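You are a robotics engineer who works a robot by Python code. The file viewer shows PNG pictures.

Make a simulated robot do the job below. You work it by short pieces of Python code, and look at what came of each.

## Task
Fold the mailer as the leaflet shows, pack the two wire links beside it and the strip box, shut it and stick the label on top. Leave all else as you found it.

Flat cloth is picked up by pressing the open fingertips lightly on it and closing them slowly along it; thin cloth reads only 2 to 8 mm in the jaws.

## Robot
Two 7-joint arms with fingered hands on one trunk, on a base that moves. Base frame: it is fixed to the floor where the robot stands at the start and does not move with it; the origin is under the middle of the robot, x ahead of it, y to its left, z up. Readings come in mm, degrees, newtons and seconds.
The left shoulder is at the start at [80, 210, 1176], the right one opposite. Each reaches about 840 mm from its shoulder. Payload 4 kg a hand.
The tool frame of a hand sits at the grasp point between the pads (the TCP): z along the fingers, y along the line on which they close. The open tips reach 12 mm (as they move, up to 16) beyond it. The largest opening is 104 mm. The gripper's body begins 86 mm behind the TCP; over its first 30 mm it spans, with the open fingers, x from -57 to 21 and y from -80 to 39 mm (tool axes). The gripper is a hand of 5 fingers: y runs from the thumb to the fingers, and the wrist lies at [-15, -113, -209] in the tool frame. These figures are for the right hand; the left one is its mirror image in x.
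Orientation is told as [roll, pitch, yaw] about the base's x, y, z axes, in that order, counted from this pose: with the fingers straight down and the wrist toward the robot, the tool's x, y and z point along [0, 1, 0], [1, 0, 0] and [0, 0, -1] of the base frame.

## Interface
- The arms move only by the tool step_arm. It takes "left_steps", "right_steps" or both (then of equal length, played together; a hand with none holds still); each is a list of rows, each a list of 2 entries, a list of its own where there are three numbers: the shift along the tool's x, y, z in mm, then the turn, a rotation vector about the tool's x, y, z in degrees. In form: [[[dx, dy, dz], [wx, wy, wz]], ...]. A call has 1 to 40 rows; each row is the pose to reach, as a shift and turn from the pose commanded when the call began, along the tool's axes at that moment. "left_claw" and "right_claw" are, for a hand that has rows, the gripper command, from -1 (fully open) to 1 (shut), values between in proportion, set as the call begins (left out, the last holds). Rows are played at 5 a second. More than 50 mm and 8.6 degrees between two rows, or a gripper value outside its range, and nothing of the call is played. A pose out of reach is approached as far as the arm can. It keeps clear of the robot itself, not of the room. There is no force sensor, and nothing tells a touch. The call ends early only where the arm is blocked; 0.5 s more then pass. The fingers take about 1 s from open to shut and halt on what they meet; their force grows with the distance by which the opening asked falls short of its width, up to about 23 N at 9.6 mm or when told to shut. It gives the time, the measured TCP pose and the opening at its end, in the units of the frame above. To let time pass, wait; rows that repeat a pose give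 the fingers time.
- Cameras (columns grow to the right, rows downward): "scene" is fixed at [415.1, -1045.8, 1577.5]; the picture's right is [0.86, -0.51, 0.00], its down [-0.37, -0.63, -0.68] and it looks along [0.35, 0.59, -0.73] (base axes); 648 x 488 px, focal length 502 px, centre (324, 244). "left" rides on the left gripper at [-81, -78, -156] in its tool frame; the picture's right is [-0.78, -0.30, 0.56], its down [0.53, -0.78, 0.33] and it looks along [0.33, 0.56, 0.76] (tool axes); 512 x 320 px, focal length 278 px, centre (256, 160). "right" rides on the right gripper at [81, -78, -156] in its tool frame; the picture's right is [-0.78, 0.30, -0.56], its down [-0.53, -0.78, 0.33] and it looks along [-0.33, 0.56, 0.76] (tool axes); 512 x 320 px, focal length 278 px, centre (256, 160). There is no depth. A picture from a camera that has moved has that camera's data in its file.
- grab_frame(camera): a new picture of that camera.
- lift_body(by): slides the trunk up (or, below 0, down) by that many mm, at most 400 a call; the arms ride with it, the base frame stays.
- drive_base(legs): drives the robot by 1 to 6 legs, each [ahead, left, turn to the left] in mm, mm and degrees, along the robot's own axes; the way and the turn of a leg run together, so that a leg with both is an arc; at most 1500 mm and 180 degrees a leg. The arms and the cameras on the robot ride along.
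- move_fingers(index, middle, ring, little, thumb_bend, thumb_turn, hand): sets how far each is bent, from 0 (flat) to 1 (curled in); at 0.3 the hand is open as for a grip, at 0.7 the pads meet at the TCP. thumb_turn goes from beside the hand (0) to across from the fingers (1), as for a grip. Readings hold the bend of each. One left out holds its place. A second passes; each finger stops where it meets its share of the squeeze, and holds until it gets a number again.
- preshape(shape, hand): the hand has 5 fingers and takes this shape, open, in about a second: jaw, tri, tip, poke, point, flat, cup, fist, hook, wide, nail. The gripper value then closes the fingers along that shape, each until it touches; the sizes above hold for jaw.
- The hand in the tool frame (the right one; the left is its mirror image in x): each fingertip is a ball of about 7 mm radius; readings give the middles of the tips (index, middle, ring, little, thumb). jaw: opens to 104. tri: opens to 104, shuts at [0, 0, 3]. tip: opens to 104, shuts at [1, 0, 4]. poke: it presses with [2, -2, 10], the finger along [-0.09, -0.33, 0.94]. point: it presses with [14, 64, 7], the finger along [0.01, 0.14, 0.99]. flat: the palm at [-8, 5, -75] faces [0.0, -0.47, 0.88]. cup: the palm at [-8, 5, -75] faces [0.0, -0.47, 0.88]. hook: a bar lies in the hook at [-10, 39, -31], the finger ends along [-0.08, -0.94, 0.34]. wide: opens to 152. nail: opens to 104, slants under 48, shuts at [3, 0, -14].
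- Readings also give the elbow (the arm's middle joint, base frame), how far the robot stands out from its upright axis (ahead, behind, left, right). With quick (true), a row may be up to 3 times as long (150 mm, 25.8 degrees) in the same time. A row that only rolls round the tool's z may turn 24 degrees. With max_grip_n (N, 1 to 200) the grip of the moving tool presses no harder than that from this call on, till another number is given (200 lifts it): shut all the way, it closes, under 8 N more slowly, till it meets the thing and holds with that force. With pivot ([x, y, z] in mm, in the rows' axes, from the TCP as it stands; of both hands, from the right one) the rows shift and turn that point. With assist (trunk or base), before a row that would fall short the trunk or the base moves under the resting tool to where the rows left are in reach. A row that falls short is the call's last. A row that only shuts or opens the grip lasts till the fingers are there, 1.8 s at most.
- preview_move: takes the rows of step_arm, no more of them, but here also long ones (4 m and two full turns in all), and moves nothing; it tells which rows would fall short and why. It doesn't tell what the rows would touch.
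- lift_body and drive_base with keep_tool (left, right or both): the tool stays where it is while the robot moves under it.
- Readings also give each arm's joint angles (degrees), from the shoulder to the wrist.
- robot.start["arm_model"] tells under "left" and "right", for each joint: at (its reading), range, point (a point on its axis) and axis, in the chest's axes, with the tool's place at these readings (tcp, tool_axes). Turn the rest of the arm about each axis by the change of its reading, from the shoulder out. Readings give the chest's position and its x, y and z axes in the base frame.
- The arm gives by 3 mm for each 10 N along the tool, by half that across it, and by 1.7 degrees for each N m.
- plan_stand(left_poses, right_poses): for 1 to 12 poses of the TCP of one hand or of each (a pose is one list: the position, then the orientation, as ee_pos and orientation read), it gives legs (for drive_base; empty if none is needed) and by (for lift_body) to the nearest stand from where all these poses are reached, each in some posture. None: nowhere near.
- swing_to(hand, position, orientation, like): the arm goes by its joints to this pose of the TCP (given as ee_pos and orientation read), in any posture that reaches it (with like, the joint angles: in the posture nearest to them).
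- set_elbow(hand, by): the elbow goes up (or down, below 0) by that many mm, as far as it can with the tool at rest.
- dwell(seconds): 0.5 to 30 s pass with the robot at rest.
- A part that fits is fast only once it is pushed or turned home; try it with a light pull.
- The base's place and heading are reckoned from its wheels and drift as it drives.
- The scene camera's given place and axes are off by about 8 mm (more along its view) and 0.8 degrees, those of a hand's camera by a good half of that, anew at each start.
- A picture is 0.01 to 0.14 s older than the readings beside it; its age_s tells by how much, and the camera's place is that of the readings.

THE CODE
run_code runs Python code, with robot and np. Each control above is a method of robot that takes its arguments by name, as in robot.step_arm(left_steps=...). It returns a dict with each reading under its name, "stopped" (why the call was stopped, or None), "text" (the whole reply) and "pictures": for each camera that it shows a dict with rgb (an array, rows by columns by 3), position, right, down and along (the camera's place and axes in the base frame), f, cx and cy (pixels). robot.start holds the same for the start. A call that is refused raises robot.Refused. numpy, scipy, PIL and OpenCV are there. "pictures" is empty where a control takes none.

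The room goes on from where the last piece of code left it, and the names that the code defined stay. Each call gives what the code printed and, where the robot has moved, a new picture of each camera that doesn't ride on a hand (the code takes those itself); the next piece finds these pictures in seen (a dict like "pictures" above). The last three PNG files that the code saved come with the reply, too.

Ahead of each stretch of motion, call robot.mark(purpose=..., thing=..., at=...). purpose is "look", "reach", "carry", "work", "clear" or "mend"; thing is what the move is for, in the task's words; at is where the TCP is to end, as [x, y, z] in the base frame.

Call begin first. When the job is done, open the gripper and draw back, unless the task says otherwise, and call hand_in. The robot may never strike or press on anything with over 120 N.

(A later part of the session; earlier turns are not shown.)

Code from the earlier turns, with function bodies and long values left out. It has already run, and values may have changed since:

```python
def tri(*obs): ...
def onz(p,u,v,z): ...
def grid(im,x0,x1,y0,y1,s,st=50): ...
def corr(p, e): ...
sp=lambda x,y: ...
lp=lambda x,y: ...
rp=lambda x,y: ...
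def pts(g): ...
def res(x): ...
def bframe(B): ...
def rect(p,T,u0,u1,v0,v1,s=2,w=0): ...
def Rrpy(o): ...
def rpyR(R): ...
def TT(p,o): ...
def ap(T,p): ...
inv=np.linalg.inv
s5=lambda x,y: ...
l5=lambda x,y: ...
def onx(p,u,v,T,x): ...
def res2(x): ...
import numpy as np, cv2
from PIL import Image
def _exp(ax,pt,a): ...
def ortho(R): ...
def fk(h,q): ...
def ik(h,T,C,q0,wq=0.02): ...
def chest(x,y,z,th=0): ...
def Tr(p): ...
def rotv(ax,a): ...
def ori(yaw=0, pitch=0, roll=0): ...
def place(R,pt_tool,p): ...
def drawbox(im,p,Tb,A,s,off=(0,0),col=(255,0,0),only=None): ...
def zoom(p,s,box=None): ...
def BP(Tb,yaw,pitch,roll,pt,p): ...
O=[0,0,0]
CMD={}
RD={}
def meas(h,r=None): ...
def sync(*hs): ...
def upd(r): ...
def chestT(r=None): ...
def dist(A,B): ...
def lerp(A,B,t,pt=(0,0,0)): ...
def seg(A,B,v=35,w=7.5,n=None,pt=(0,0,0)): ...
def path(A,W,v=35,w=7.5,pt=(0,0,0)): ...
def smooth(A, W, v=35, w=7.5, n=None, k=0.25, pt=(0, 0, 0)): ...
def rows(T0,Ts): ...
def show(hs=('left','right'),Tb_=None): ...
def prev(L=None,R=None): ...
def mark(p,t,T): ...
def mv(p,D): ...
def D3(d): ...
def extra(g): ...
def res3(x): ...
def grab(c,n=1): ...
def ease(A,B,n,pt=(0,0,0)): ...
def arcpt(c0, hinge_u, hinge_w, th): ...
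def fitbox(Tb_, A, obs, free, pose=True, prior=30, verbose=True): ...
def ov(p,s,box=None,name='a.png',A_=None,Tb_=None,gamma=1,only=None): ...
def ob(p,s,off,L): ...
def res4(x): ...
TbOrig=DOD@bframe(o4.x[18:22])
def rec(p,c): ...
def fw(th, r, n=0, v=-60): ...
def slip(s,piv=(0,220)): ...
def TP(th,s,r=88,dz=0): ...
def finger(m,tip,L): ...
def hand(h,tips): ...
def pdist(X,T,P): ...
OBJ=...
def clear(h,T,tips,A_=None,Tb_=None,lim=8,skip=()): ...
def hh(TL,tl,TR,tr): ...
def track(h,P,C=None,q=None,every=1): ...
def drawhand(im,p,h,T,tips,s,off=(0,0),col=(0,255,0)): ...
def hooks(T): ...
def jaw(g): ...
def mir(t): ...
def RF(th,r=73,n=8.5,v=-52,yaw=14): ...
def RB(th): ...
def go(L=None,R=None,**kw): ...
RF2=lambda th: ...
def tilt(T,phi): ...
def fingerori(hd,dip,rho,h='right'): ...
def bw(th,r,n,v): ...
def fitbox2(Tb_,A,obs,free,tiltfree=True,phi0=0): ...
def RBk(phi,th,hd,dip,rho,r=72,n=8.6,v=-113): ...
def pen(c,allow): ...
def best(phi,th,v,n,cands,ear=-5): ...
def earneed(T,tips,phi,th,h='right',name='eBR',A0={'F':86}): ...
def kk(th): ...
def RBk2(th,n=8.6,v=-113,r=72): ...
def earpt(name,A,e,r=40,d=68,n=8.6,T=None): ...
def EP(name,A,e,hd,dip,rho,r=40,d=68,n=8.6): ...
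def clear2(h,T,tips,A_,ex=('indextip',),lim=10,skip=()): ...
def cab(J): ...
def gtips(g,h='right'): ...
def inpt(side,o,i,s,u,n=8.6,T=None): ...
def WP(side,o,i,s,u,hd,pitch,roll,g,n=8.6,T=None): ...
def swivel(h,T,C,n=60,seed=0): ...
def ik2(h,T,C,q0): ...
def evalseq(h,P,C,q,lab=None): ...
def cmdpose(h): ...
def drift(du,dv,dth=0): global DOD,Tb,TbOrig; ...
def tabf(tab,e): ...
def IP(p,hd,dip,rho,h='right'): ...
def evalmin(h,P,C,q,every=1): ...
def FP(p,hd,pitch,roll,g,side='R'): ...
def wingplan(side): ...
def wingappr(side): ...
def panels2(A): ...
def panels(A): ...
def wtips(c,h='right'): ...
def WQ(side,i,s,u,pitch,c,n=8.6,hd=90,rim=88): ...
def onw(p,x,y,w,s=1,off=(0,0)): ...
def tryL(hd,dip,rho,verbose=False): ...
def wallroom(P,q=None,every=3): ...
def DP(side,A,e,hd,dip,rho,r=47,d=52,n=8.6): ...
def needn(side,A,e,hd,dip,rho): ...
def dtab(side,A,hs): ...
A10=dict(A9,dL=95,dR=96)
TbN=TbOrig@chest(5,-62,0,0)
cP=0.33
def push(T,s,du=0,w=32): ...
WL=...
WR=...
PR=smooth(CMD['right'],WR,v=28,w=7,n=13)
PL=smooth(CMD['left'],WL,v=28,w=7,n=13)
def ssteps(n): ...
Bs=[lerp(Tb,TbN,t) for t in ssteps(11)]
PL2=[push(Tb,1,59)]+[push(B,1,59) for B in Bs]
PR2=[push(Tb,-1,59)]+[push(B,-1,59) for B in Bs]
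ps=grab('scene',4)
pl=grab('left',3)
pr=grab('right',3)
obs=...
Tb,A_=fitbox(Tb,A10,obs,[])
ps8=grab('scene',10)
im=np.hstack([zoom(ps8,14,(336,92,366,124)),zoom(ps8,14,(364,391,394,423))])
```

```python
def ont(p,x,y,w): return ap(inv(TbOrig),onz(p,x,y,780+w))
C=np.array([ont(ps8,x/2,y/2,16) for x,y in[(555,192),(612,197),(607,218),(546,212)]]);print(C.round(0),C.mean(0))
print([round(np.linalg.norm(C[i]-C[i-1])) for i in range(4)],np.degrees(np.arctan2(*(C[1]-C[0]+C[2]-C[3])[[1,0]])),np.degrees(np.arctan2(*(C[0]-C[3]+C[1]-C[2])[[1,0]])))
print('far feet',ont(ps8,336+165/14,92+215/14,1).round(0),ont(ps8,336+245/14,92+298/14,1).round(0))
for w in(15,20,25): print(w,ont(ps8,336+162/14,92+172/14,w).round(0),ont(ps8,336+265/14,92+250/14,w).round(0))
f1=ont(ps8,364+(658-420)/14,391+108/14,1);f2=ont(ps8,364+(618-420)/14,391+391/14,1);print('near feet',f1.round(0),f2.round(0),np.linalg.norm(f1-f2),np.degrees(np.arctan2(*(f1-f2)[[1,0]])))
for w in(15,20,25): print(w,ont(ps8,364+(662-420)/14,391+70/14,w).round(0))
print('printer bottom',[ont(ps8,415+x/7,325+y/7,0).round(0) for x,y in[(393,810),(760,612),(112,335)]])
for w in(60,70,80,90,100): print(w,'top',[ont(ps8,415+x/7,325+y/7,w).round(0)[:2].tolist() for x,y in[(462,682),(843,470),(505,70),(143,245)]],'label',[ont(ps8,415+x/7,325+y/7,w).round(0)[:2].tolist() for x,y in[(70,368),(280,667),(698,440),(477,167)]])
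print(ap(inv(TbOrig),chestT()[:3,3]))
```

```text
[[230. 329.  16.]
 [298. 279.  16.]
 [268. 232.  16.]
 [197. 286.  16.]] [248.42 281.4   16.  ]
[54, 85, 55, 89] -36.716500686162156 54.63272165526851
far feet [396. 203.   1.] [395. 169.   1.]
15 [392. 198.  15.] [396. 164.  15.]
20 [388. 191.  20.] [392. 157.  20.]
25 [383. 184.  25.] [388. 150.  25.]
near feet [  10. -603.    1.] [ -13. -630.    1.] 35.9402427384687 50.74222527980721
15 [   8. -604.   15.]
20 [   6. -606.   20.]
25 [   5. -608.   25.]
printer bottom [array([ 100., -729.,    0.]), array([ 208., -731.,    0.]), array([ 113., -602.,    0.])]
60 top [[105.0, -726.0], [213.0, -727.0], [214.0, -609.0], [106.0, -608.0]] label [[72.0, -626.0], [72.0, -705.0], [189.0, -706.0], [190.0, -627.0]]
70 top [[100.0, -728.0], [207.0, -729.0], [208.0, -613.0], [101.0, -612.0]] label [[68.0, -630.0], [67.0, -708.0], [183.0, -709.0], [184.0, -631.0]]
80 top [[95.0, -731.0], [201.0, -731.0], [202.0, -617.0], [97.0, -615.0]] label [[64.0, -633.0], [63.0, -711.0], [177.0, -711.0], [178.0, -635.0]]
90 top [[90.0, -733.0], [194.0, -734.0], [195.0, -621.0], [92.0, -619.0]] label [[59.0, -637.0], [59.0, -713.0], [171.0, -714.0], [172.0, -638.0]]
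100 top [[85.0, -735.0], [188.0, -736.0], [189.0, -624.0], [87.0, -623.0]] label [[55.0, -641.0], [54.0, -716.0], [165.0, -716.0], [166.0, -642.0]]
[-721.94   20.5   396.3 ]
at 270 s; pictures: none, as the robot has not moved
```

```python
OBJ['printer']=((154,-668),(56,62),70)
C2=TbOrig@chest(-352,55,396,0)
def chain(h,T0,W,C,q,every=4):
    P=path(T0,W,40,8);evalmin(h,P,C,q,every)
    for T in P: q,e,J=ik(h,T,C,q)
    return q
TL0=BP(TbOrig,0,12,0,O,[165,265,140]);TR0=BP(TbOrig,-15,5,0,O,[10,-370,150])
C1=chestT();D=C2@inv(C1)
qL=chain('left',CMD['left'],[inv(D)@TL0],C1,np.array(RD['r']['left_joint angles']))
qR=chain('right',CMD['right'],[inv(D)@TR0],C1,np.array(RD['r']['right_joint angles']))
for yaw in(54.6,-36.5):
    print('strip',yaw)
    G=BP(TbOrig,yaw,0,0,O,[248,281,13])
    q=chain('left',TL0,[Tr([0,0,60])@G,G],C2,qL)
    q=chain('left',G,[BP(TbOrig,yaw/2,0,0,O,[120,230,120]),BP(Tb,-15,0,0,O,[-48,130,135]),BP(Tb,-15,0,0,O,[-30,45,130]),BP(Tb,-15,0,0,O,[5,45,18])],C2,q)
print('far link')
G=BP(TbOrig,0,12,0,O,[395,186,14])
q=chain('left',BP(Tb,-15,0,0,O,[5,45,18]),[BP(Tb,-15,0,0,O,[-30,45,130]),BP(Tb,-15,0,0,O,[-48,170,135]),BP(TbOrig,0,12,0,O,[200,230,120]),G],C2,q)
print('near link')
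G=BP(TbOrig,-39,0,0,O,[-2,-617,13])
q=chain('right',TR0,[Tr([0,0,80])@G,G,Tr([0,0,80])@G,BP(Tb,0,0,0,O,[-45,-180,130]),BP(Tb,10,0,0,O,[-30,-60,130]),BP(Tb,10,0,0,O,[5,-55,18])],C2,qR)
```

```text
0 e 0 [ -9.  25. -12.  85.   5. -64.   0.] elb [200.  86. 896.] wr [ 450.  -29. 1017.] room 165
   4 e 0 [ -0.  18.  -6. 106.   2. -77.  -0.] elb [168. 102. 885.] wr [ 400.   60. 1073.] room 151
   6 e 0 [  5.  18.  -2. 114.   2. -83.  -2.] elb [168. 107. 885.] wr [ 377.  103. 1101.] room 146
   0 e 0 [ 38.  24. -39.  92.  28. -67. -16.] elb [ 141. -396.  896.] wr [ 416. -388. 1017.] room 153
   4 e 0 [ 54.  14. -31. 114.  24. -85. -17.] elb [  92. -369.  882.] wr [ 308. -453. 1073.] room 144
   8 e 0 [  69.   19.  -19.  122.   28. -101.  -18.] elb [  87. -392.  886.] wr [ 213. -520. 1128.] room 111
strip 54.6
   0 e 0 [  2.  20.  -3. 110.  -5. -83.   8.] elb [549. 115. 887.] wr [ 765.   97. 1096.] room 115
   4 e 0 [ -6.  32.  -3.  87. -26. -89.  41.] elb [604.  95. 910.] wr [ 850.   40. 1074.] room 132
   8 e 0 [ -8.  36.  -1.  66. -32. -84.  62.] elb [622.  85. 922.] wr [ 904.   21. 1002.] room 141
   0 e 0 [ -8.  31.  -2.  77. -30. -88.  55.] elb [601.  89. 910.] wr [ 871.   21. 1024.] room 138
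   4 e 0 [ -11.   21.   -5.  112.  -23. -103.   31.] elb [554.  96. 890.] wr [ 747.   25. 1109.] room 134
   8 e 0 [ -23.   10.   -8.  130.  -17. -106.   21.] elb [494. 105. 877.] wr [ 637.   -2. 1119.] room 129
   12 e 0 [ -39.   14.  -13.  125.  -19. -108.   27.] elb [509.  82. 881.] wr [ 601.  -73. 1121.] room 151
   16 e 0 [-40.   6.  -9. 106. -19. -81.  32.] elb [476. 111. 876.] wr [ 640. -104. 1007.] room 124
strip -36.5
   0 e 0 [  7.  22.  -1. 107.  10. -83. -11.] elb [557. 123. 890.] wr [ 778.  131. 1094.] room 101
   4 e 0 [ 13.  40.  -2.  71.  28. -85. -44.] elb [640. 148. 934.] wr [ 910.  185. 1062.] room 40
   6 e 0 [ 13.  36.  -2.  66.  28. -77. -48.] elb [623. 144. 922.] wr [ 910.  185. 1002.] room 40
   0 e 0 [ 12.  31.  -2.  77.  26. -81. -41.] elb [602. 138. 910.] wr [ 878.  171. 1024.] room 56
   4 e 0 [  6.  21.  -4. 113.  13. -98. -14.] elb [553. 122. 889.] wr [ 756.  113. 1109.] room 109
   8 e 0 [  -8.    9.  -16.  131.   -3. -103.    7.] elb [493. 116. 877.] wr [ 647.   27. 1119.] room 118
   12 e 0 [ -30.   15.  -23.  125.  -17. -109.   29.] elb [520.  90. 882.] wr [ 601.  -73. 1121.] room 142
   16 e 0 [-30.   6. -19. 106. -18. -81.  33.] elb [480. 114. 876.] wr [ 640. -104. 1007.] room 120
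far link
   0 e 0 [-31.   9. -20. 112. -18. -90.  33.] elb [492. 106. 877.] wr [ 629. -103. 1045.] room 128
   4 e 0 [ -34.   10.  -12.  131.  -17. -108.   22.] elb [493. 100. 877.] wr [ 600.  -39. 1122.] room 134
   8 e 0 [-21.   6.   1. 132.  -6. -98.   5.] elb [476. 111. 876.] wr [ 647.   40. 1113.] room 124
   12 e 0 [-12.  18.   8. 111.  -4. -81.   1.] elb [535.  94. 885.] wr [ 755.   70. 1088.] room 137
   16 e 0 [-11.  32.   8.  77.  -7. -60.   3.] elb [603.  78. 912.] wr [ 879.   49. 1028.] room 149
   19 e 0 [-10.  50.   7.  37. -12. -38.   9.] elb [678.  65. 970.] wr [975.  21. 975.] room 158
near link
   0 e 0 [ 71.  21. -18. 117.  28. -99. -20.] elb [ 459. -391.  890.] wr [ 582. -537. 1122.] room 220
   4 e 0 [ 74.  33. -14.  92.  24. -88. -21.] elb [ 467. -447.  914.] wr [ 586. -655. 1096.] room 186
   8 e 0 [ 74.  34. -13.  69.  22. -68. -24.] elb [ 468. -454.  918.] wr [ 590. -716. 1002.] room 180
   12 e 0 [ 75.  32. -14.  92.  24. -88. -22.] elb [ 464. -443.  911.] wr [ 582. -654. 1089.] room 185
   16 e 0 [  73.   16.  -19.  118.   26. -100.  -24.] elb [ 449. -368.  883.] wr [ 571. -533. 1102.] room 226
   20 e 0 [  68.    2.  -30.  138.   21. -106.  -22.] elb [ 428. -298.  876.] wr [ 567. -414. 1116.] room 280
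   24 e 0 [  49.   -4.  -48.  142.    3. -103.   -8.] elb [ 408. -285.  878.] wr [ 585. -310. 1119.] room 288
   28 e 0 [ 42. -19. -42. 123.  -3. -72. -16.] elb [ 352. -232.  898.] wr [ 627. -282. 1007.] room 313
at 270 s; pictures: none, as the robot has not moved
```

```python
TL0=BP(TbOrig,8,10,0,O,[160,278,135]);TR0=BP(TbOrig,-20,5,0,O,[30,-385,140])
TLa=inv(D)@TL0;TRa=inv(D)@TR0
bk=lambda h,d:Tr(TbOrig[:3,:3]@np.array(d,float))@CMD[h]
PL=smooth(CMD['left'],[bk('left',[-28,12,25]),TLa],v=36,w=7,n=9)
PR=smooth(CMD['right'],[bk('right',[-30,-12,25]),TRa],v=40,w=7,n=9)
print(len(PL),len(PR))
for a,b in zip(PL,PR): print(clear('left',a,wtips(0,'left'),A10,lim=15),clear('right',b,wtips(.6),A10,lim=15),hh(a,wtips(0,'left'),b,wtips(.6)))
for t in np.linspace(0,1,9):
    Dt=lerp(np.eye(4),D,t);print(round(t,2),clear('left',Dt@TLa,wtips(0,'left'),A10,lim=70),clear('right',Dt@TRa,wtips(.6),A10,lim=70))
leg=inv(C1)@C2;print(leg[:3,3],np.degrees(np.arctan2(leg[1,0],leg[0,0])))
prev(PL,PR)
```

```text
9 9
{} {} (86, 'cam', 'cam')
{} {} (122, 'cam', 'cam')
{} {} (159, 'cam', 'cam')
{} {} (196, 'cam', 'cam')
{} {} (235, 'cam', 'cam')
{} {} (275, 'cam', 'cam')
{} {} (316, 'cam', 'cam')
{} {} (359, 'cam', 'cam')
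{} {} (403, 'cam', 'cam')
0.0 {} {}
0.12 {} {}
0.25 {} {}
0.38 {} {}
0.5 {} {}
0.62 {} {}
0.75 {} {}
0.88 {} {}
1.0 {} {}
[370.13  32.41   0.65] -0.3237535835065706
left every row is in reach
left fingertips at the last pose, as now bent (base frame): [[560.0, 90.0, 916.0], [557.0, 107.0, 916.0], [556.0, 123.0, 920.0], [555.0, 139.0, 932.0], [493.0, 91.0, 905.0]]
right every row is in reach
right fingertips at the last pose, as now bent (base frame): [[393.0, -569.0, 918.0], [387.0, -585.0, 918.0], [381.0, -600.0, 922.0], [376.0, -614.0, 934.0], [331.0, -549.0, 914.0]]
at 270 s; pictures: scene
```

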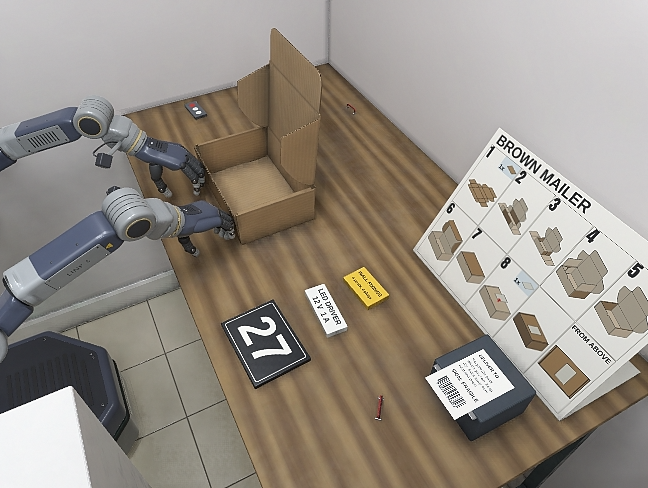

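```python
mark('clear','mailer',PL[-1])
go(PL[:2],PR[:2])
go(PL[2:],PR[2:],lc=-0.05,rc=0.66)
mark('reach','strip box',TL0)
r=upd(robot.drive_base(legs=[[370,32,0]]))
print(r['text'])
sync()
for h in('left','right'): CMD[h]=cmdpose(h)[0]
ps=grab('scene',6);pl=grab('left',4);pr=grab('right',4)
ov(ps,2,None,'a.png',A10)
ov(pl,2,None,'b.png',A10)
ov(pr,2,None,'c.png',A10)
```

```text
clock: 277.2
left_ee_pos: [903.5, 93.7, 912.5]
left_orientation: [0.1, -9.8, 4.4]
left_finger_gap: 81.1
left_shape: wide
left_bend: [0.39, 0.39, 0.39, 0.41, 0.39, 0.98]
left_fingertips: [[-5.8, 45.7, 3.2], [10.1, 46.7, 4.1], [27.5, 47.7, 0.0], [41.6, 45.7, -13.8], [-0.1, -48.3, 4.2]]
left_joint angles: [3.3, 18.1, -2.2, 113.8, -4.6, -85.2, 5.5]
left_elbow: [544.6, 111.7, 884.2]
right_ee_pos: [733.0, -558.1, 919.5]
right_orientation: [0.2, -4.5, -23.5]
right_finger_gap: 27.5
right_shape: wide
right_bend: [0.61, 0.6, 0.6, 0.6, 0.59, 1.0]
right_fingertips: [[5.5, 20.4, 3.0], [-10.8, 20.1, 4.1], [-27.1, 21.1, 0.2], [-42.2, 22.6, -11.9], [-1.2, -20.6, 3.1]]
right_joint angles: [67.3, 19.8, -21.0, 118.8, 23.7, -97.0, -13.5]
right_elbow: [462.3, -392.5, 888.8]
trunk travel left (down, up): [-551.0, 289.0]
robot x, y, heading: [376.9, -98.4, -3.7]
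stands out: [580.0, 270.0, 285.0, 506.0]
chest position: [379.0, -94.9, 1175.9]
chest axes: [[0.998, -0.063, -0.0025], [0.063, 0.998, 0.0005], [0.0025, -0.0007, 1.0]]
at 277 s; pictures: scene, a.png, b.png, c.png
```

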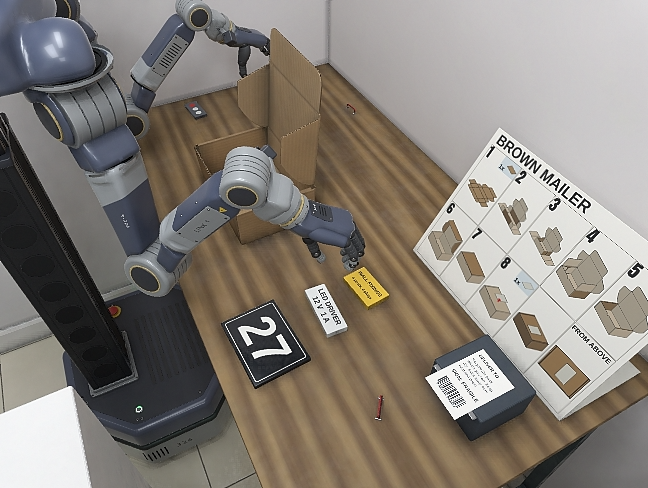

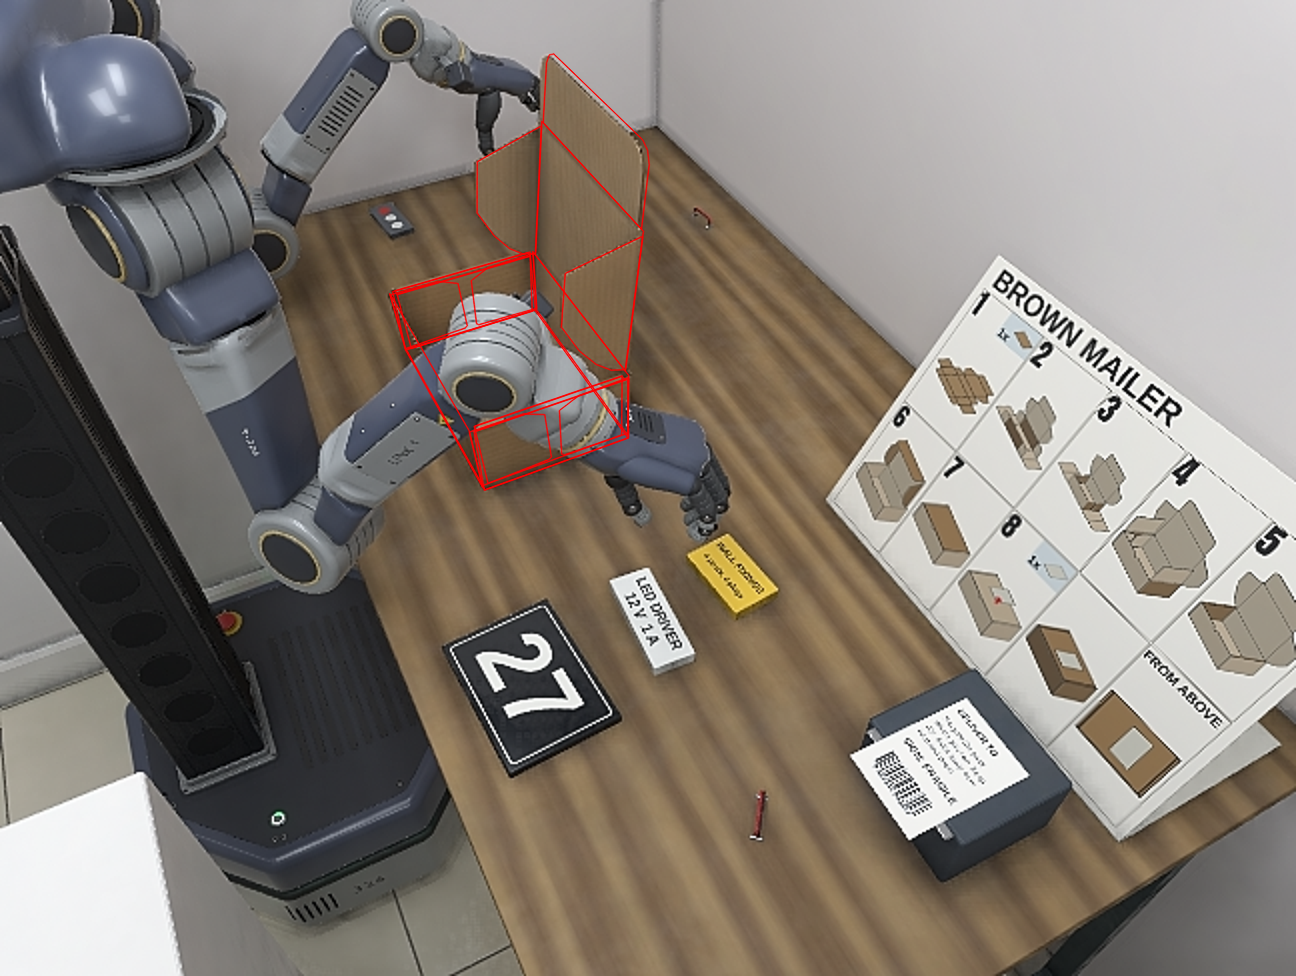

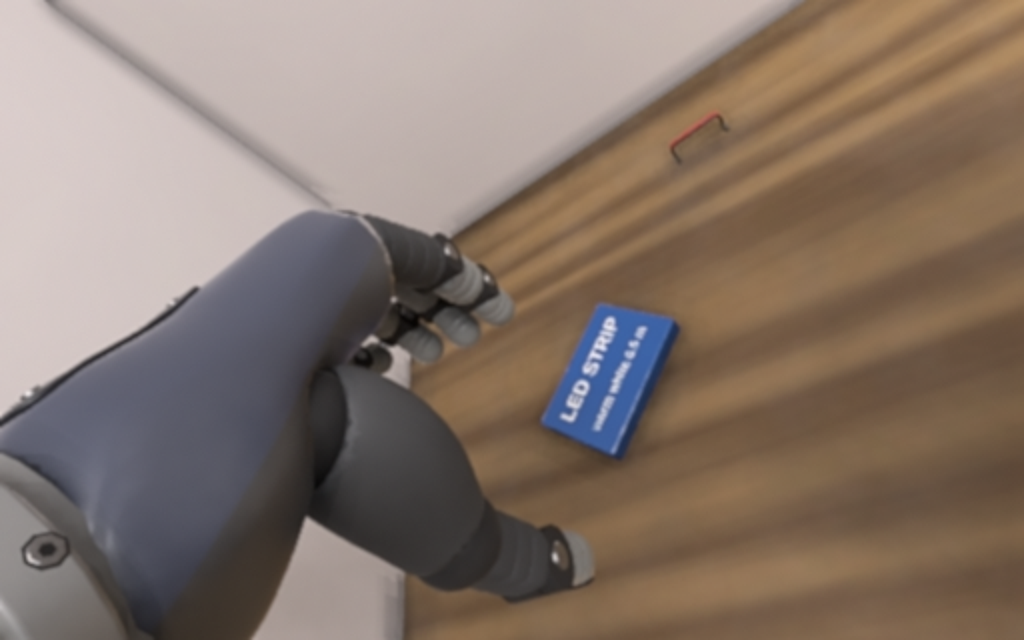

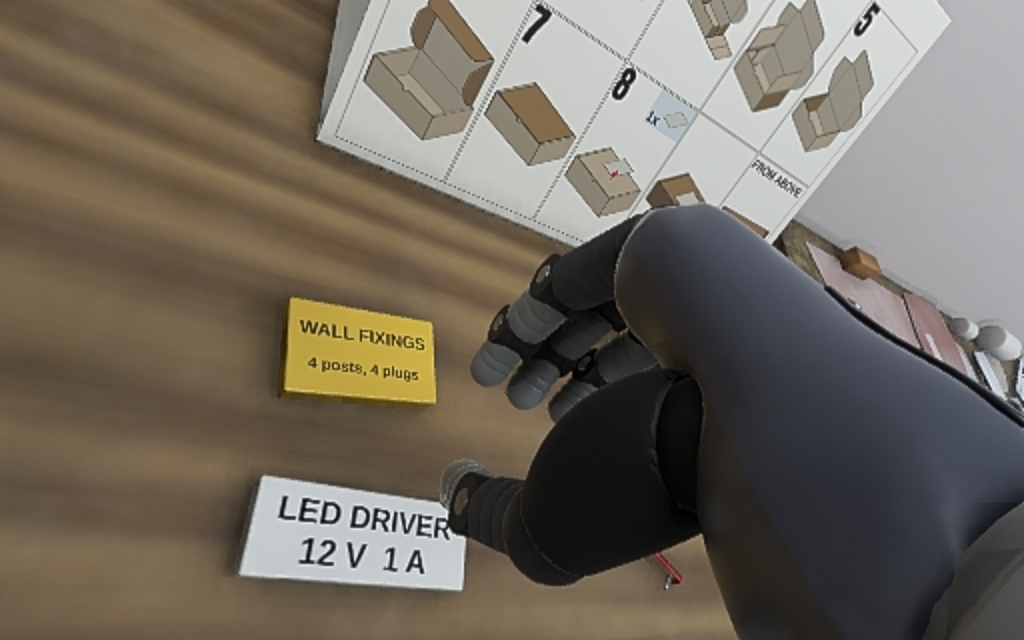

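```python
for w in(10,12,15):
    Cs=np.array([ont(pl,x/2,y/2,w) for x,y in[(542,421),(599,304),(674,319),(616,455)]]);print(w,Cs[:,:2].round(1).tolist(),Cs.mean(0).round(1),[round(np.linalg.norm(Cs[i]-Cs[i-1])) for i in range(4)],np.degrees(np.arctan2(*(Cs[1]-Cs[0]+Cs[2]-Cs[3])[[1,0]])))
print('bottom',ont(pl,679/2,326/2,0),ont(pl,621/2,459/2,0))
print('far feet',ont(pl,680/2,162/2,1).round(1),ont(pl,727/2,130/2,1).round(1))
for w in(13,16,19): print(w,ont(pl,671/2,147/2,w).round(1),ont(pl,718/2,114/2,w).round(1))
for nm,a,b,w in(('fix',[(686,551),(726,533),(777,590),(737,610)],[(284,390),(291,297),(433,321),(436,403)],12),('drv',[(610,580),(647,568),(694,654),(656,668)],[(239,574),(263,476),(468,508),(462,589)],14)):
    S=np.array([ont(ps,x/2,y/2,w) for x,y in a]);Rr=np.array([ont(pr,x/2,y/2,w) for x,y in b]);print(nm,S[:,:2].round(0).tolist(),(Rr-S)[:,:2].round(1).tolist())
print('near foot',ont(pr,667/2,584/2,1))
ov(pl,6,(255,40,385,240),'a.png');ov(ps,6,(295,255,400,345),'b.png')
```

```text
10 [[235.6, 332.8], [298.6, 278.5], [262.9, 236.4], [197.9, 289.5]] [248.8 284.3  10. ] [57, 83, 55, 84] -39.996913657905395
12 [[234.4, 331.6], [296.9, 277.8], [261.5, 236.0], [197.0, 288.7]] [247.5 283.5  12. ] [57, 83, 55, 83] -39.99691365790533
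15 [[232.6, 329.8], [294.4, 276.6], [259.4, 235.3], [195.6, 287.4]] [245.5 282.3  15. ] [56, 82, 54, 82] -39.99691365790539
bottom [264.04 237.37   0.  ] [199.4  291.48   0.  ]
far feet [387.4 199.5   1. ] [390.8 164.4   1. ]
13 [391.8 199.7  13. ] [395.4 164.7  13. ]
16 [388.1 199.4  16. ] [391.7 164.8  16. ]
19 [384.5 199.1  19. ] [388.  164.9  19. ]
fix [[77.0, -346.0], [125.0, -344.0], [132.0, -430.0], [85.0, -433.0]] [[3.0, -9.1], [6.5, -6.9], [8.0, -6.1], [2.6, -7.5]]
drv [[-8.0, -346.0], [31.0, -349.0], [24.0, -459.0], [-15.0, -456.0]] [[5.1, -3.6], [6.3, -3.1], [6.9, -2.7], [5.0, -2.1]]
near foot [  -7.94 -633.36    1.  ]
at 277 s; pictures: a.png, b.png
```

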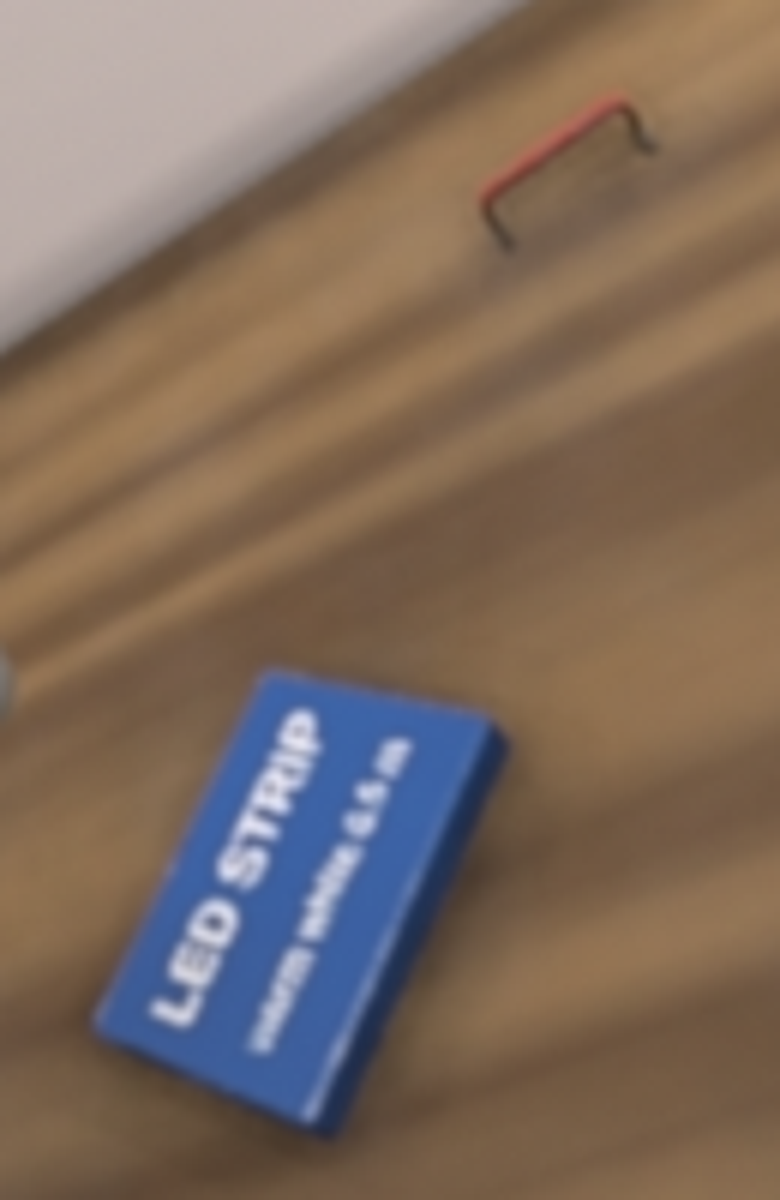

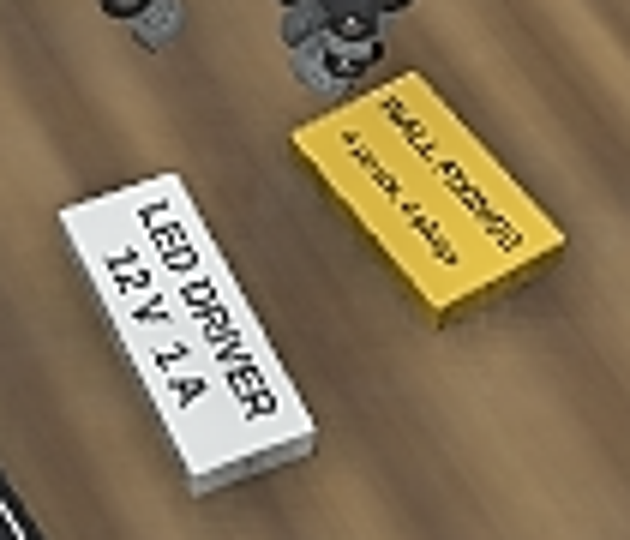

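```python
for tp,bt in(((490,715),(513,738)),((312,1125),(335,1140))):
    B_=ont(pl,255+bt[0]/6,40+bt[1]/6,0);print(min((np.linalg.norm(ont(pl,255+tp[0]/6,40+tp[1]/6,w)[:2]-B_[:2]).round(1),w) for w in range(4,22)))
GS=BP(TbOrig,50,0,0,[4,0,0],[248.5,284,11])
GN=BP(TbOrig,-39,0,0,[-2,0,0],[3.5,-620,17])
up=lambda T,d:Tr([0,0,d])@T
PL=smooth(CMD['left'],[BP(TbOrig,38,3,0,[4,0,0],[240,284,100]),up(GS,42)],v=30,w=7,n=9)
PR=smooth(CMD['right'],[BP(TbOrig,-35,1,0,[-2,0,0],[5,-590,120]),up(GN,48)],v=36,w=7,n=9)
for a,b in zip(PL,PR): print(clear('left',a,wtips(0,'left'),A10,lim=30),clear('right',b,wtips(.6),A10,lim=30))
mark('reach','strip box and near wire link',GS)
go(PL,PR)
ps=grab('scene',6);pl=grab('left',4);pr=grab('right',4)
ov(pl,2,None,'b.png');ov(pr,2,None,'c.png')
```

```text
(np.float64(0.4), 10)
(np.float64(0.1), 9)
{} {}
{} {}
{} {}
{} {}
{} {}
{} {}
{} {}
{} {}
{'strip': ('thumbtip', 23.8)} {}
at 280 s; pictures: scene, b.png, c.png
```

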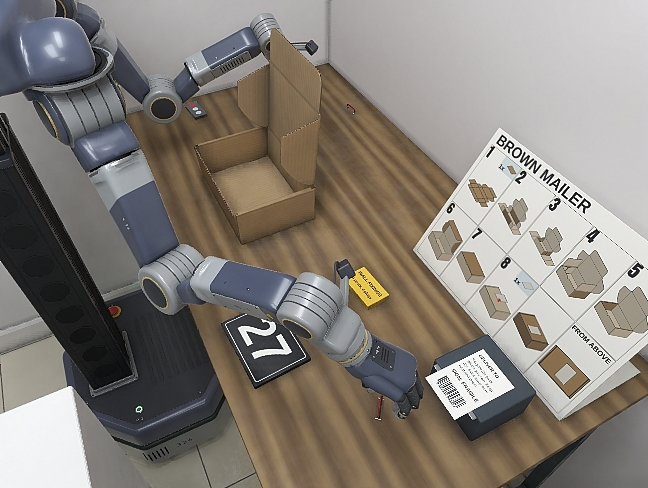

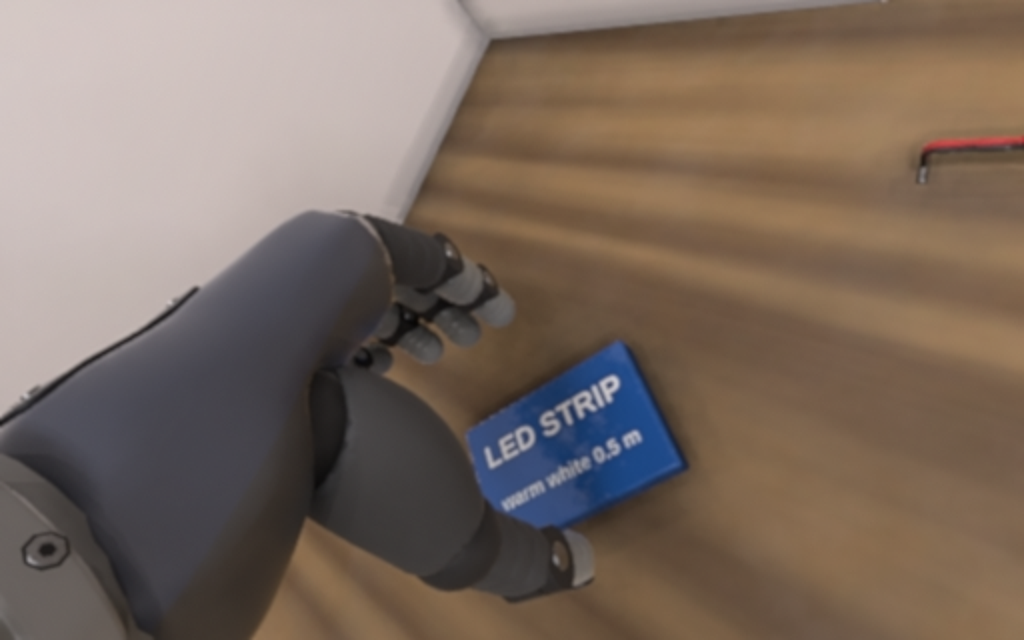

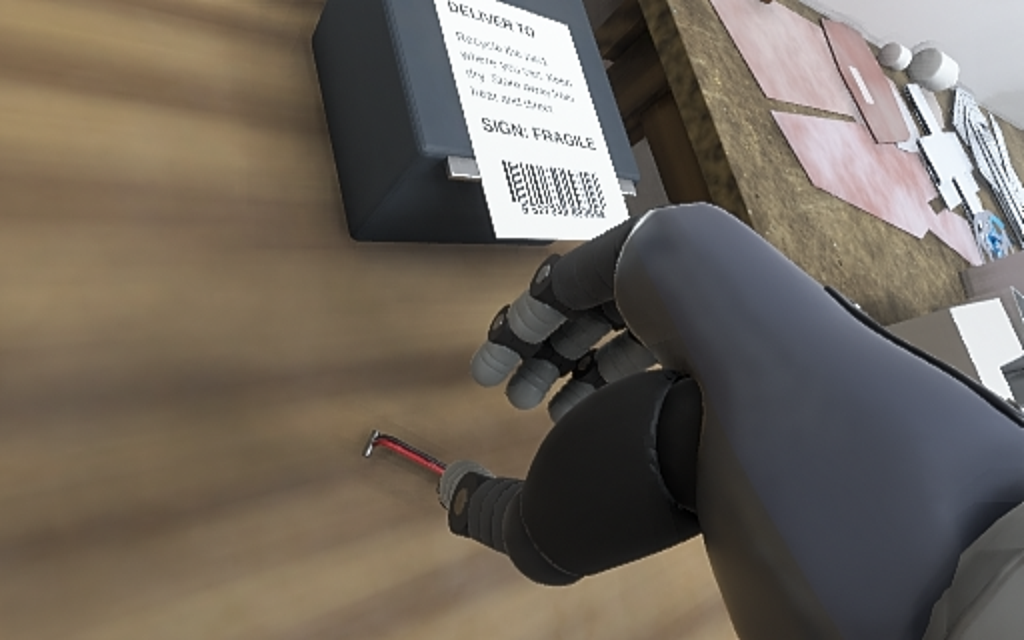

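```python
pr_lab,ps_lab,pl_far=pr,ps,pl
Cs=np.array([ont(pl,x/2,y/2,10) for x,y in[(465,431),(618,340),(683,466)]]);print(Cs.round(1),(Cs[0]+Cs[2])/2,np.degrees(np.arctan2(*(Cs[1]-Cs[0])[[1,0]])))
print('far foot',ont(pl,922/2,181/2,1))
for w in(13,16,19): print(w,ont(pl,925/2,148/2,w).round(1),ont(pl,1020/2,143/2,w).round(1))
print('near foot',ont(pr,371/2,444/2,1),ont(pr,366/2,457/2,1),ont(pr,376/2,431/2,1))
for w in(13,16,19): print(w,ont(pr,383/2,438/2,w).round(1),ont(pr,440/2,467/2,w).round(1))
ov(pr,10,(170,200,240,250),'a.png');ov(pr,5,(145,0,335,130),'b.png')
t=tri((pr,496/2,238/2),(ps8,415+70/7,325+368/7));print(t)
t=tri((pr,355/2,241/2),(ps8,415+112/7,325+335/7));print(t)
print(ont(pr,355/2,241/2,0),ont(pr,312/2,42/2,0))
show()
```

```text
[[234.  336.   10. ]
 [297.7 280.6  10. ]
 [261.4 236.5  10. ]] [247.69 286.26  10.  ] -41.03636106629262
far foot [386.88 199.4    1.  ]
13 [392.3 200.2  13. ] [395.7 176.5  13. ]
16 [390.4 199.7  16. ] [393.7 176.3  16. ]
19 [388.5 199.2  19. ] [391.8 176.2  19. ]
near foot [  14.34 -603.72    1.  ] [   9.78 -600.64    1.  ] [  19.02 -606.88    1.  ]
13 [  14.7 -604.    13. ] [  -1.4 -625.2   13. ]
16 [  14.5 -602.7   16. ] [  -1.4 -623.6   16. ]
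19 [  14.3 -601.4   19. ] [  -1.4 -622.    19. ]
(array([ 752.6, -800.1,  856.8]), [2.0, 2.0])
(array([ 787.7, -778.9,  796.9]), [4.2, 4.2])
[ 104.52 -615.57    0.  ] [ 211.95 -615.16    0.  ]
left tcp(box) [238.9 311.7  54.5] err [ 0.7 -0.2  1.5] [-0.2 -0.2 -0.1] gap 81.2 wide bend [0.39, 0.39, 0.39, 0.41, 0.39, 0.98]
   tips tool [[-5.8, 45.7, 3.2], [10.1, 46.7, 4.1], [27.5, 47.7, 0.0], [41.6, 45.7, -13.8], [-0.1, -48.3, 4.2]]
   tips box [[273.0, 342.7, 51.3], [261.5, 353.8, 50.3], [248.9, 365.8, 54.4], [236.8, 373.5, 68.1], [207.7, 274.8, 50.3]]
   q [-6.5, 36.5, -0.6, 73.4, -29.9, -87.6, 52.6] elbow [626.6, 78.4, 922.5]
right tcp(box) [ -12.2 -585.9   66.2] err [1.1 0.9 1.2] [0.2 0.1 0.1] gap 27.5 wide bend [0.61, 0.6, 0.6, 0.6, 0.59, 1.0]
   tips tool [[5.5, 20.4, 3.0], [-10.8, 20.1, 4.1], [-27.1, 21.1, 0.2], [-42.2, 22.6, -11.9], [-1.2, -20.6, 3.1]]
   tips box [[7.1, -594.5, 63.1], [-3.4, -606.9, 62.0], [-12.9, -620.2, 65.9], [-21.3, -632.9, 77.9], [-28.9, -573.8, 63.2]]
   q [73.9, 37.6, -12.9, 74.9, 21.8, -77.0, -20.7] elbow [478.2, -472.6, 927.7]
clock 280.0 chest [379.1, -95.8, 1177.4]
at 280 s; pictures: a.png, b.png
```

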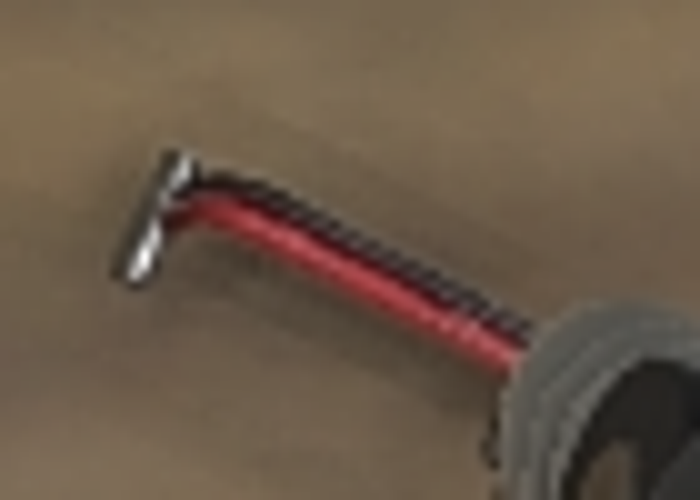

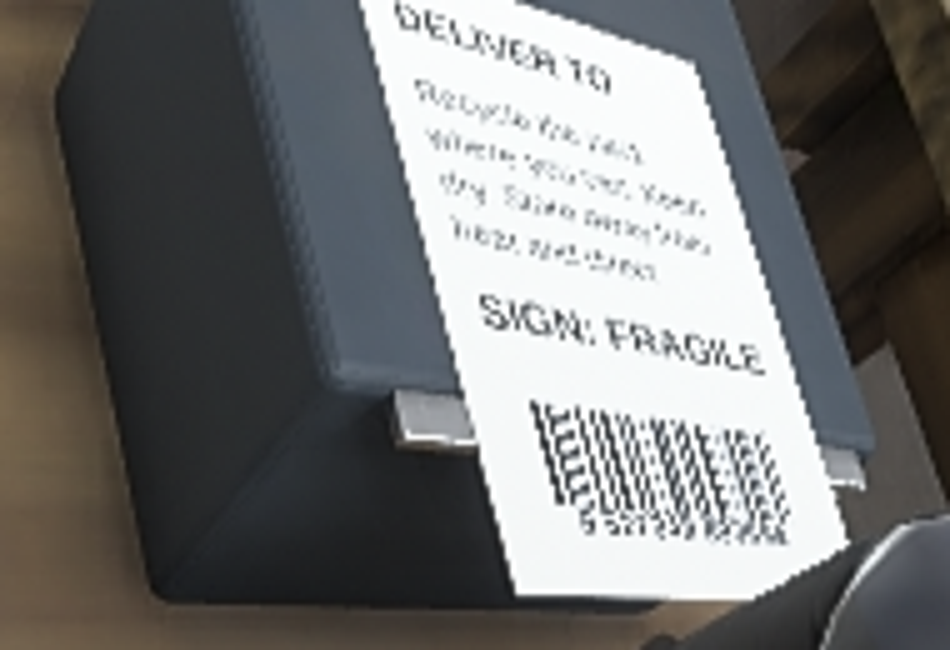

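```python
GS=BP(TbOrig,49.5,0,0,[4,0,0],[248,285.5,10.3])
GN=BP(TbOrig,-37.5,0,0,[-2,0,0],[3.2,-618.6,13.6])
PL=[lerp(CMD['left'],GS,t) for t in(.4,.75,.93,1)];PR=[lerp(CMD['right'],GN,t) for t in(.4,.75,.93,1)]
mark('reach','strip box and near wire link',GS)
go(PL,PR)
show(Tb_=TbOrig)
pr=grab('right',3);ov(pr,4,(170,120,330,270),'a.png')
go([GS],[GN],lc=1,rc=1,max_grip_n=8)
show(Tb_=TbOrig)
pl=grab('left',3);pr=grab('right',3)
ov(pl,2,None,'b.png');ov(pr,4,(170,120,330,270),'c.png')
```

```text
left tcp(box) [251.6 283.1  11. ] err [0.6 0.2 0.7] [ 0.2 -0.3  0.1] gap 80.9 wide bend [0.39, 0.39, 0.39, 0.41, 0.39, 0.98]
   tips tool [[-5.8, 45.7, 3.2], [10.1, 46.7, 4.1], [27.5, 47.7, 0.0], [41.6, 45.7, -13.8], [-0.1, -48.3, 4.2]]
   tips box [[285.6, 314.2, 8.0], [274.2, 325.3, 7.1], [261.6, 337.3, 11.2], [249.5, 344.9, 25.0], [220.4, 246.3, 6.5]]
   q [-6.3, 33.3, -0.8, 69.4, -30.3, -81.2, 55.7] elbow [613.9, 83.4, 915.3]
right tcp(box) [   5.2 -617.5   13.1] err [ 0.8 -0.5 -0.5] [ 0.2 -0.3  0.2] gap 27.5 wide bend [0.61, 0.6, 0.6, 0.6, 0.59, 1.0]
   tips tool [[5.5, 20.4, 3.0], [-10.8, 20.1, 4.1], [-27.1, 21.1, 0.2], [-42.2, 22.6, -11.9], [-1.2, -20.6, 3.1]]
   tips box [[24.8, -625.5, 10.2], [14.7, -638.2, 9.0], [5.6, -651.8, 12.8], [-2.4, -664.8, 24.8], [-11.9, -605.9, 10.0]]
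   q [74.0, 33.7, -12.6, 70.2, 23.0, -69.4, -25.6] elbow [470.3, -458.2, 917.3]
clock 281.9 chest [378.6, -95.9, 1177.4]
left tcp(box) [252.2 282.9  11.6] err [ 1.2 -0.   1.3] [ 0.1 -0.3 -0.1] gap 55.9 wide bend [0.48, 0.51, 0.51, 0.44, 0.47, 1.0]
   tips tool [[-5.8, 34.9, 4.4], [10.7, 31.6, 4.4], [27.7, 32.5, 0.3], [42.3, 42.7, -13.4], [-0.1, -37.8, 2.7]]
   tips box [[279.4, 305.6, 7.4], [264.7, 313.8, 7.3], [252.3, 325.6, 11.4], [247.8, 342.8, 25.1], [227.7, 254.1, 8.7]]
   q [-6.3, 33.4, -0.7, 69.4, -30.2, -81.2, 55.6] elbow [616.6, 85.7, 913.8]
right tcp(box) [   5.3 -617.4   13.1] err [ 0.9 -0.4 -0.5] [ 0.2 -0.2  0.2] gap 2.0 wide bend [0.7, 0.71, 0.71, 0.71, 0.69, 1.0]
   tips tool [[5.6, 6.6, 3.3], [-11.4, 4.4, 2.8], [-26.9, 2.4, 0.1], [-42.6, 3.3, -11.7], [0.4, -5.9, 2.0]]
   tips box [[13.9, -616.9, 9.8], [1.9, -629.1, 10.2], [-9.1, -640.2, 12.9], [-17.9, -653.3, 24.6], [0.8, -613.5, 11.1]]
   q [74.0, 33.7, -12.6, 70.2, 23.0, -69.4, -25.6] elbow [470.3, -458.2, 917.3]
clock 283.6 chest [378.8, -95.8, 1177.4]
at 284 s; pictures: scene, a.png, b.png, c.png
```

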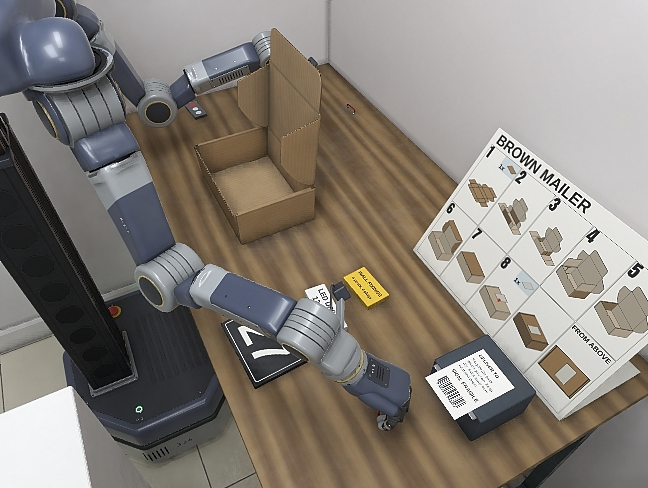

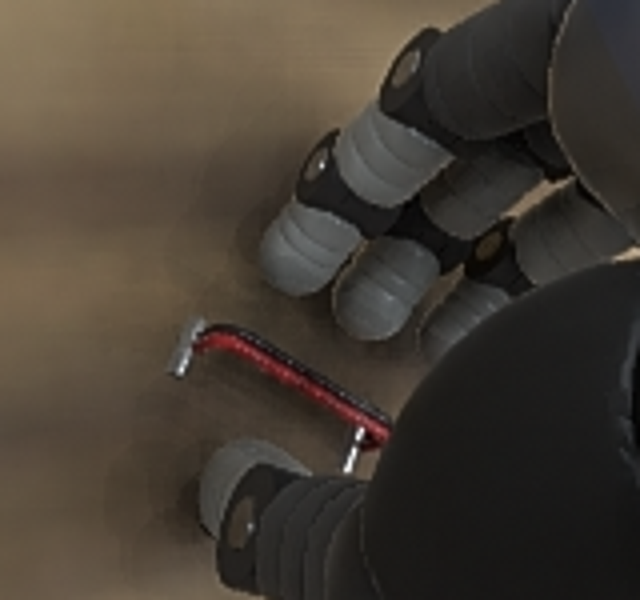

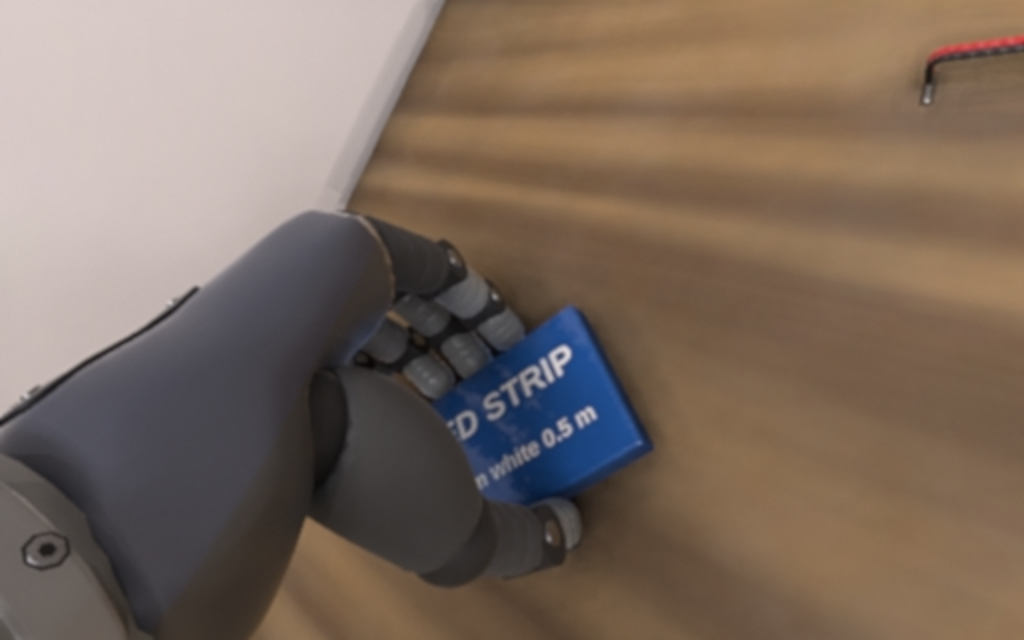

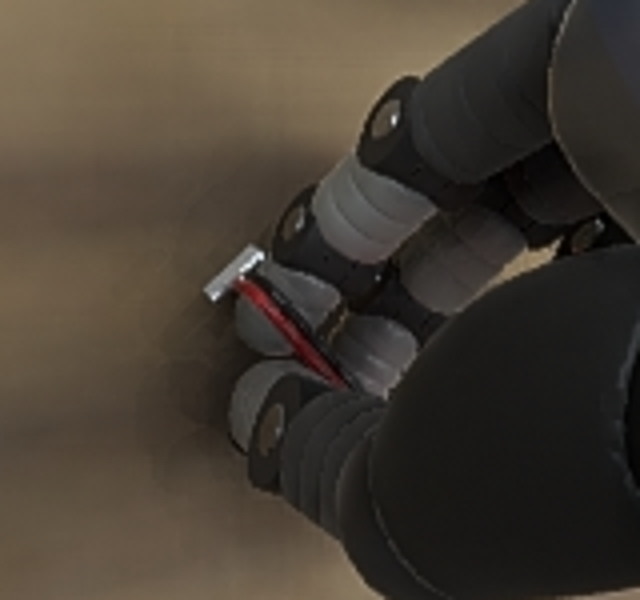

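```python
mark('carry','strip box and near wire link',ap(Tb,[5,45,16]))
go([up(GS,d) for d in(6,16,30,46)],[up(GN,d) for d in(6,16,30,46)])
show(Tb_=TbOrig)
ps=grab('scene',4);pl=grab('left',3);pr=grab('right',3)
ov(pl,2,None,'b.png');ov(pr,4,(170,120,330,270),'c.png');ov(ps,8,(350,360,440,450),'a.png')
```

```text
left tcp(box) [251.1 281.9  56.6] err [ 0.  -1.   0.3] [-0.1 -0.2 -0.2] gap 50.0 wide bend [0.52, 0.51, 0.53, 0.44, 0.5, 1.0]
   tips tool [[-5.5, 31.4, 4.3], [10.7, 31.6, 4.4], [27.6, 30.2, -0.1], [42.3, 42.7, -13.4], [-0.9, -35.5, 2.3]]
   tips box [[275.7, 302.1, 52.4], [263.6, 312.8, 52.2], [249.8, 322.8, 56.7], [246.8, 341.9, 69.9], [228.6, 254.4, 54.2]]
   q [-6.4, 36.3, -0.4, 74.2, -29.7, -87.9, 51.6] elbow [629.2, 81.3, 922.5]
right tcp(box) [   5.8 -617.6   59.3] err [ 1.4 -0.6 -0.3] [ 0.2 -0.3  0.1] gap 1.0 wide bend [0.7, 0.71, 0.71, 0.71, 0.72, 1.0]
   tips tool [[5.6, 6.6, 3.3], [-11.4, 3.2, 3.7], [-27.4, 3.1, 0.0], [-41.8, 4.7, -12.6], [-0.5, -2.7, 0.5]]
   tips box [[14.5, -617.2, 56.0], [1.4, -628.6, 55.5], [-8.4, -641.3, 59.2], [-15.9, -653.7, 71.7], [3.4, -616.4, 58.8]]
   q [73.8, 37.0, -12.0, 74.4, 22.7, -76.5, -23.2] elbow [473.2, -470.8, 924.8]
clock 284.9 chest [379.1, -95.8, 1177.3]
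at 285 s; pictures: scene, b.png, c.png, a.png
```

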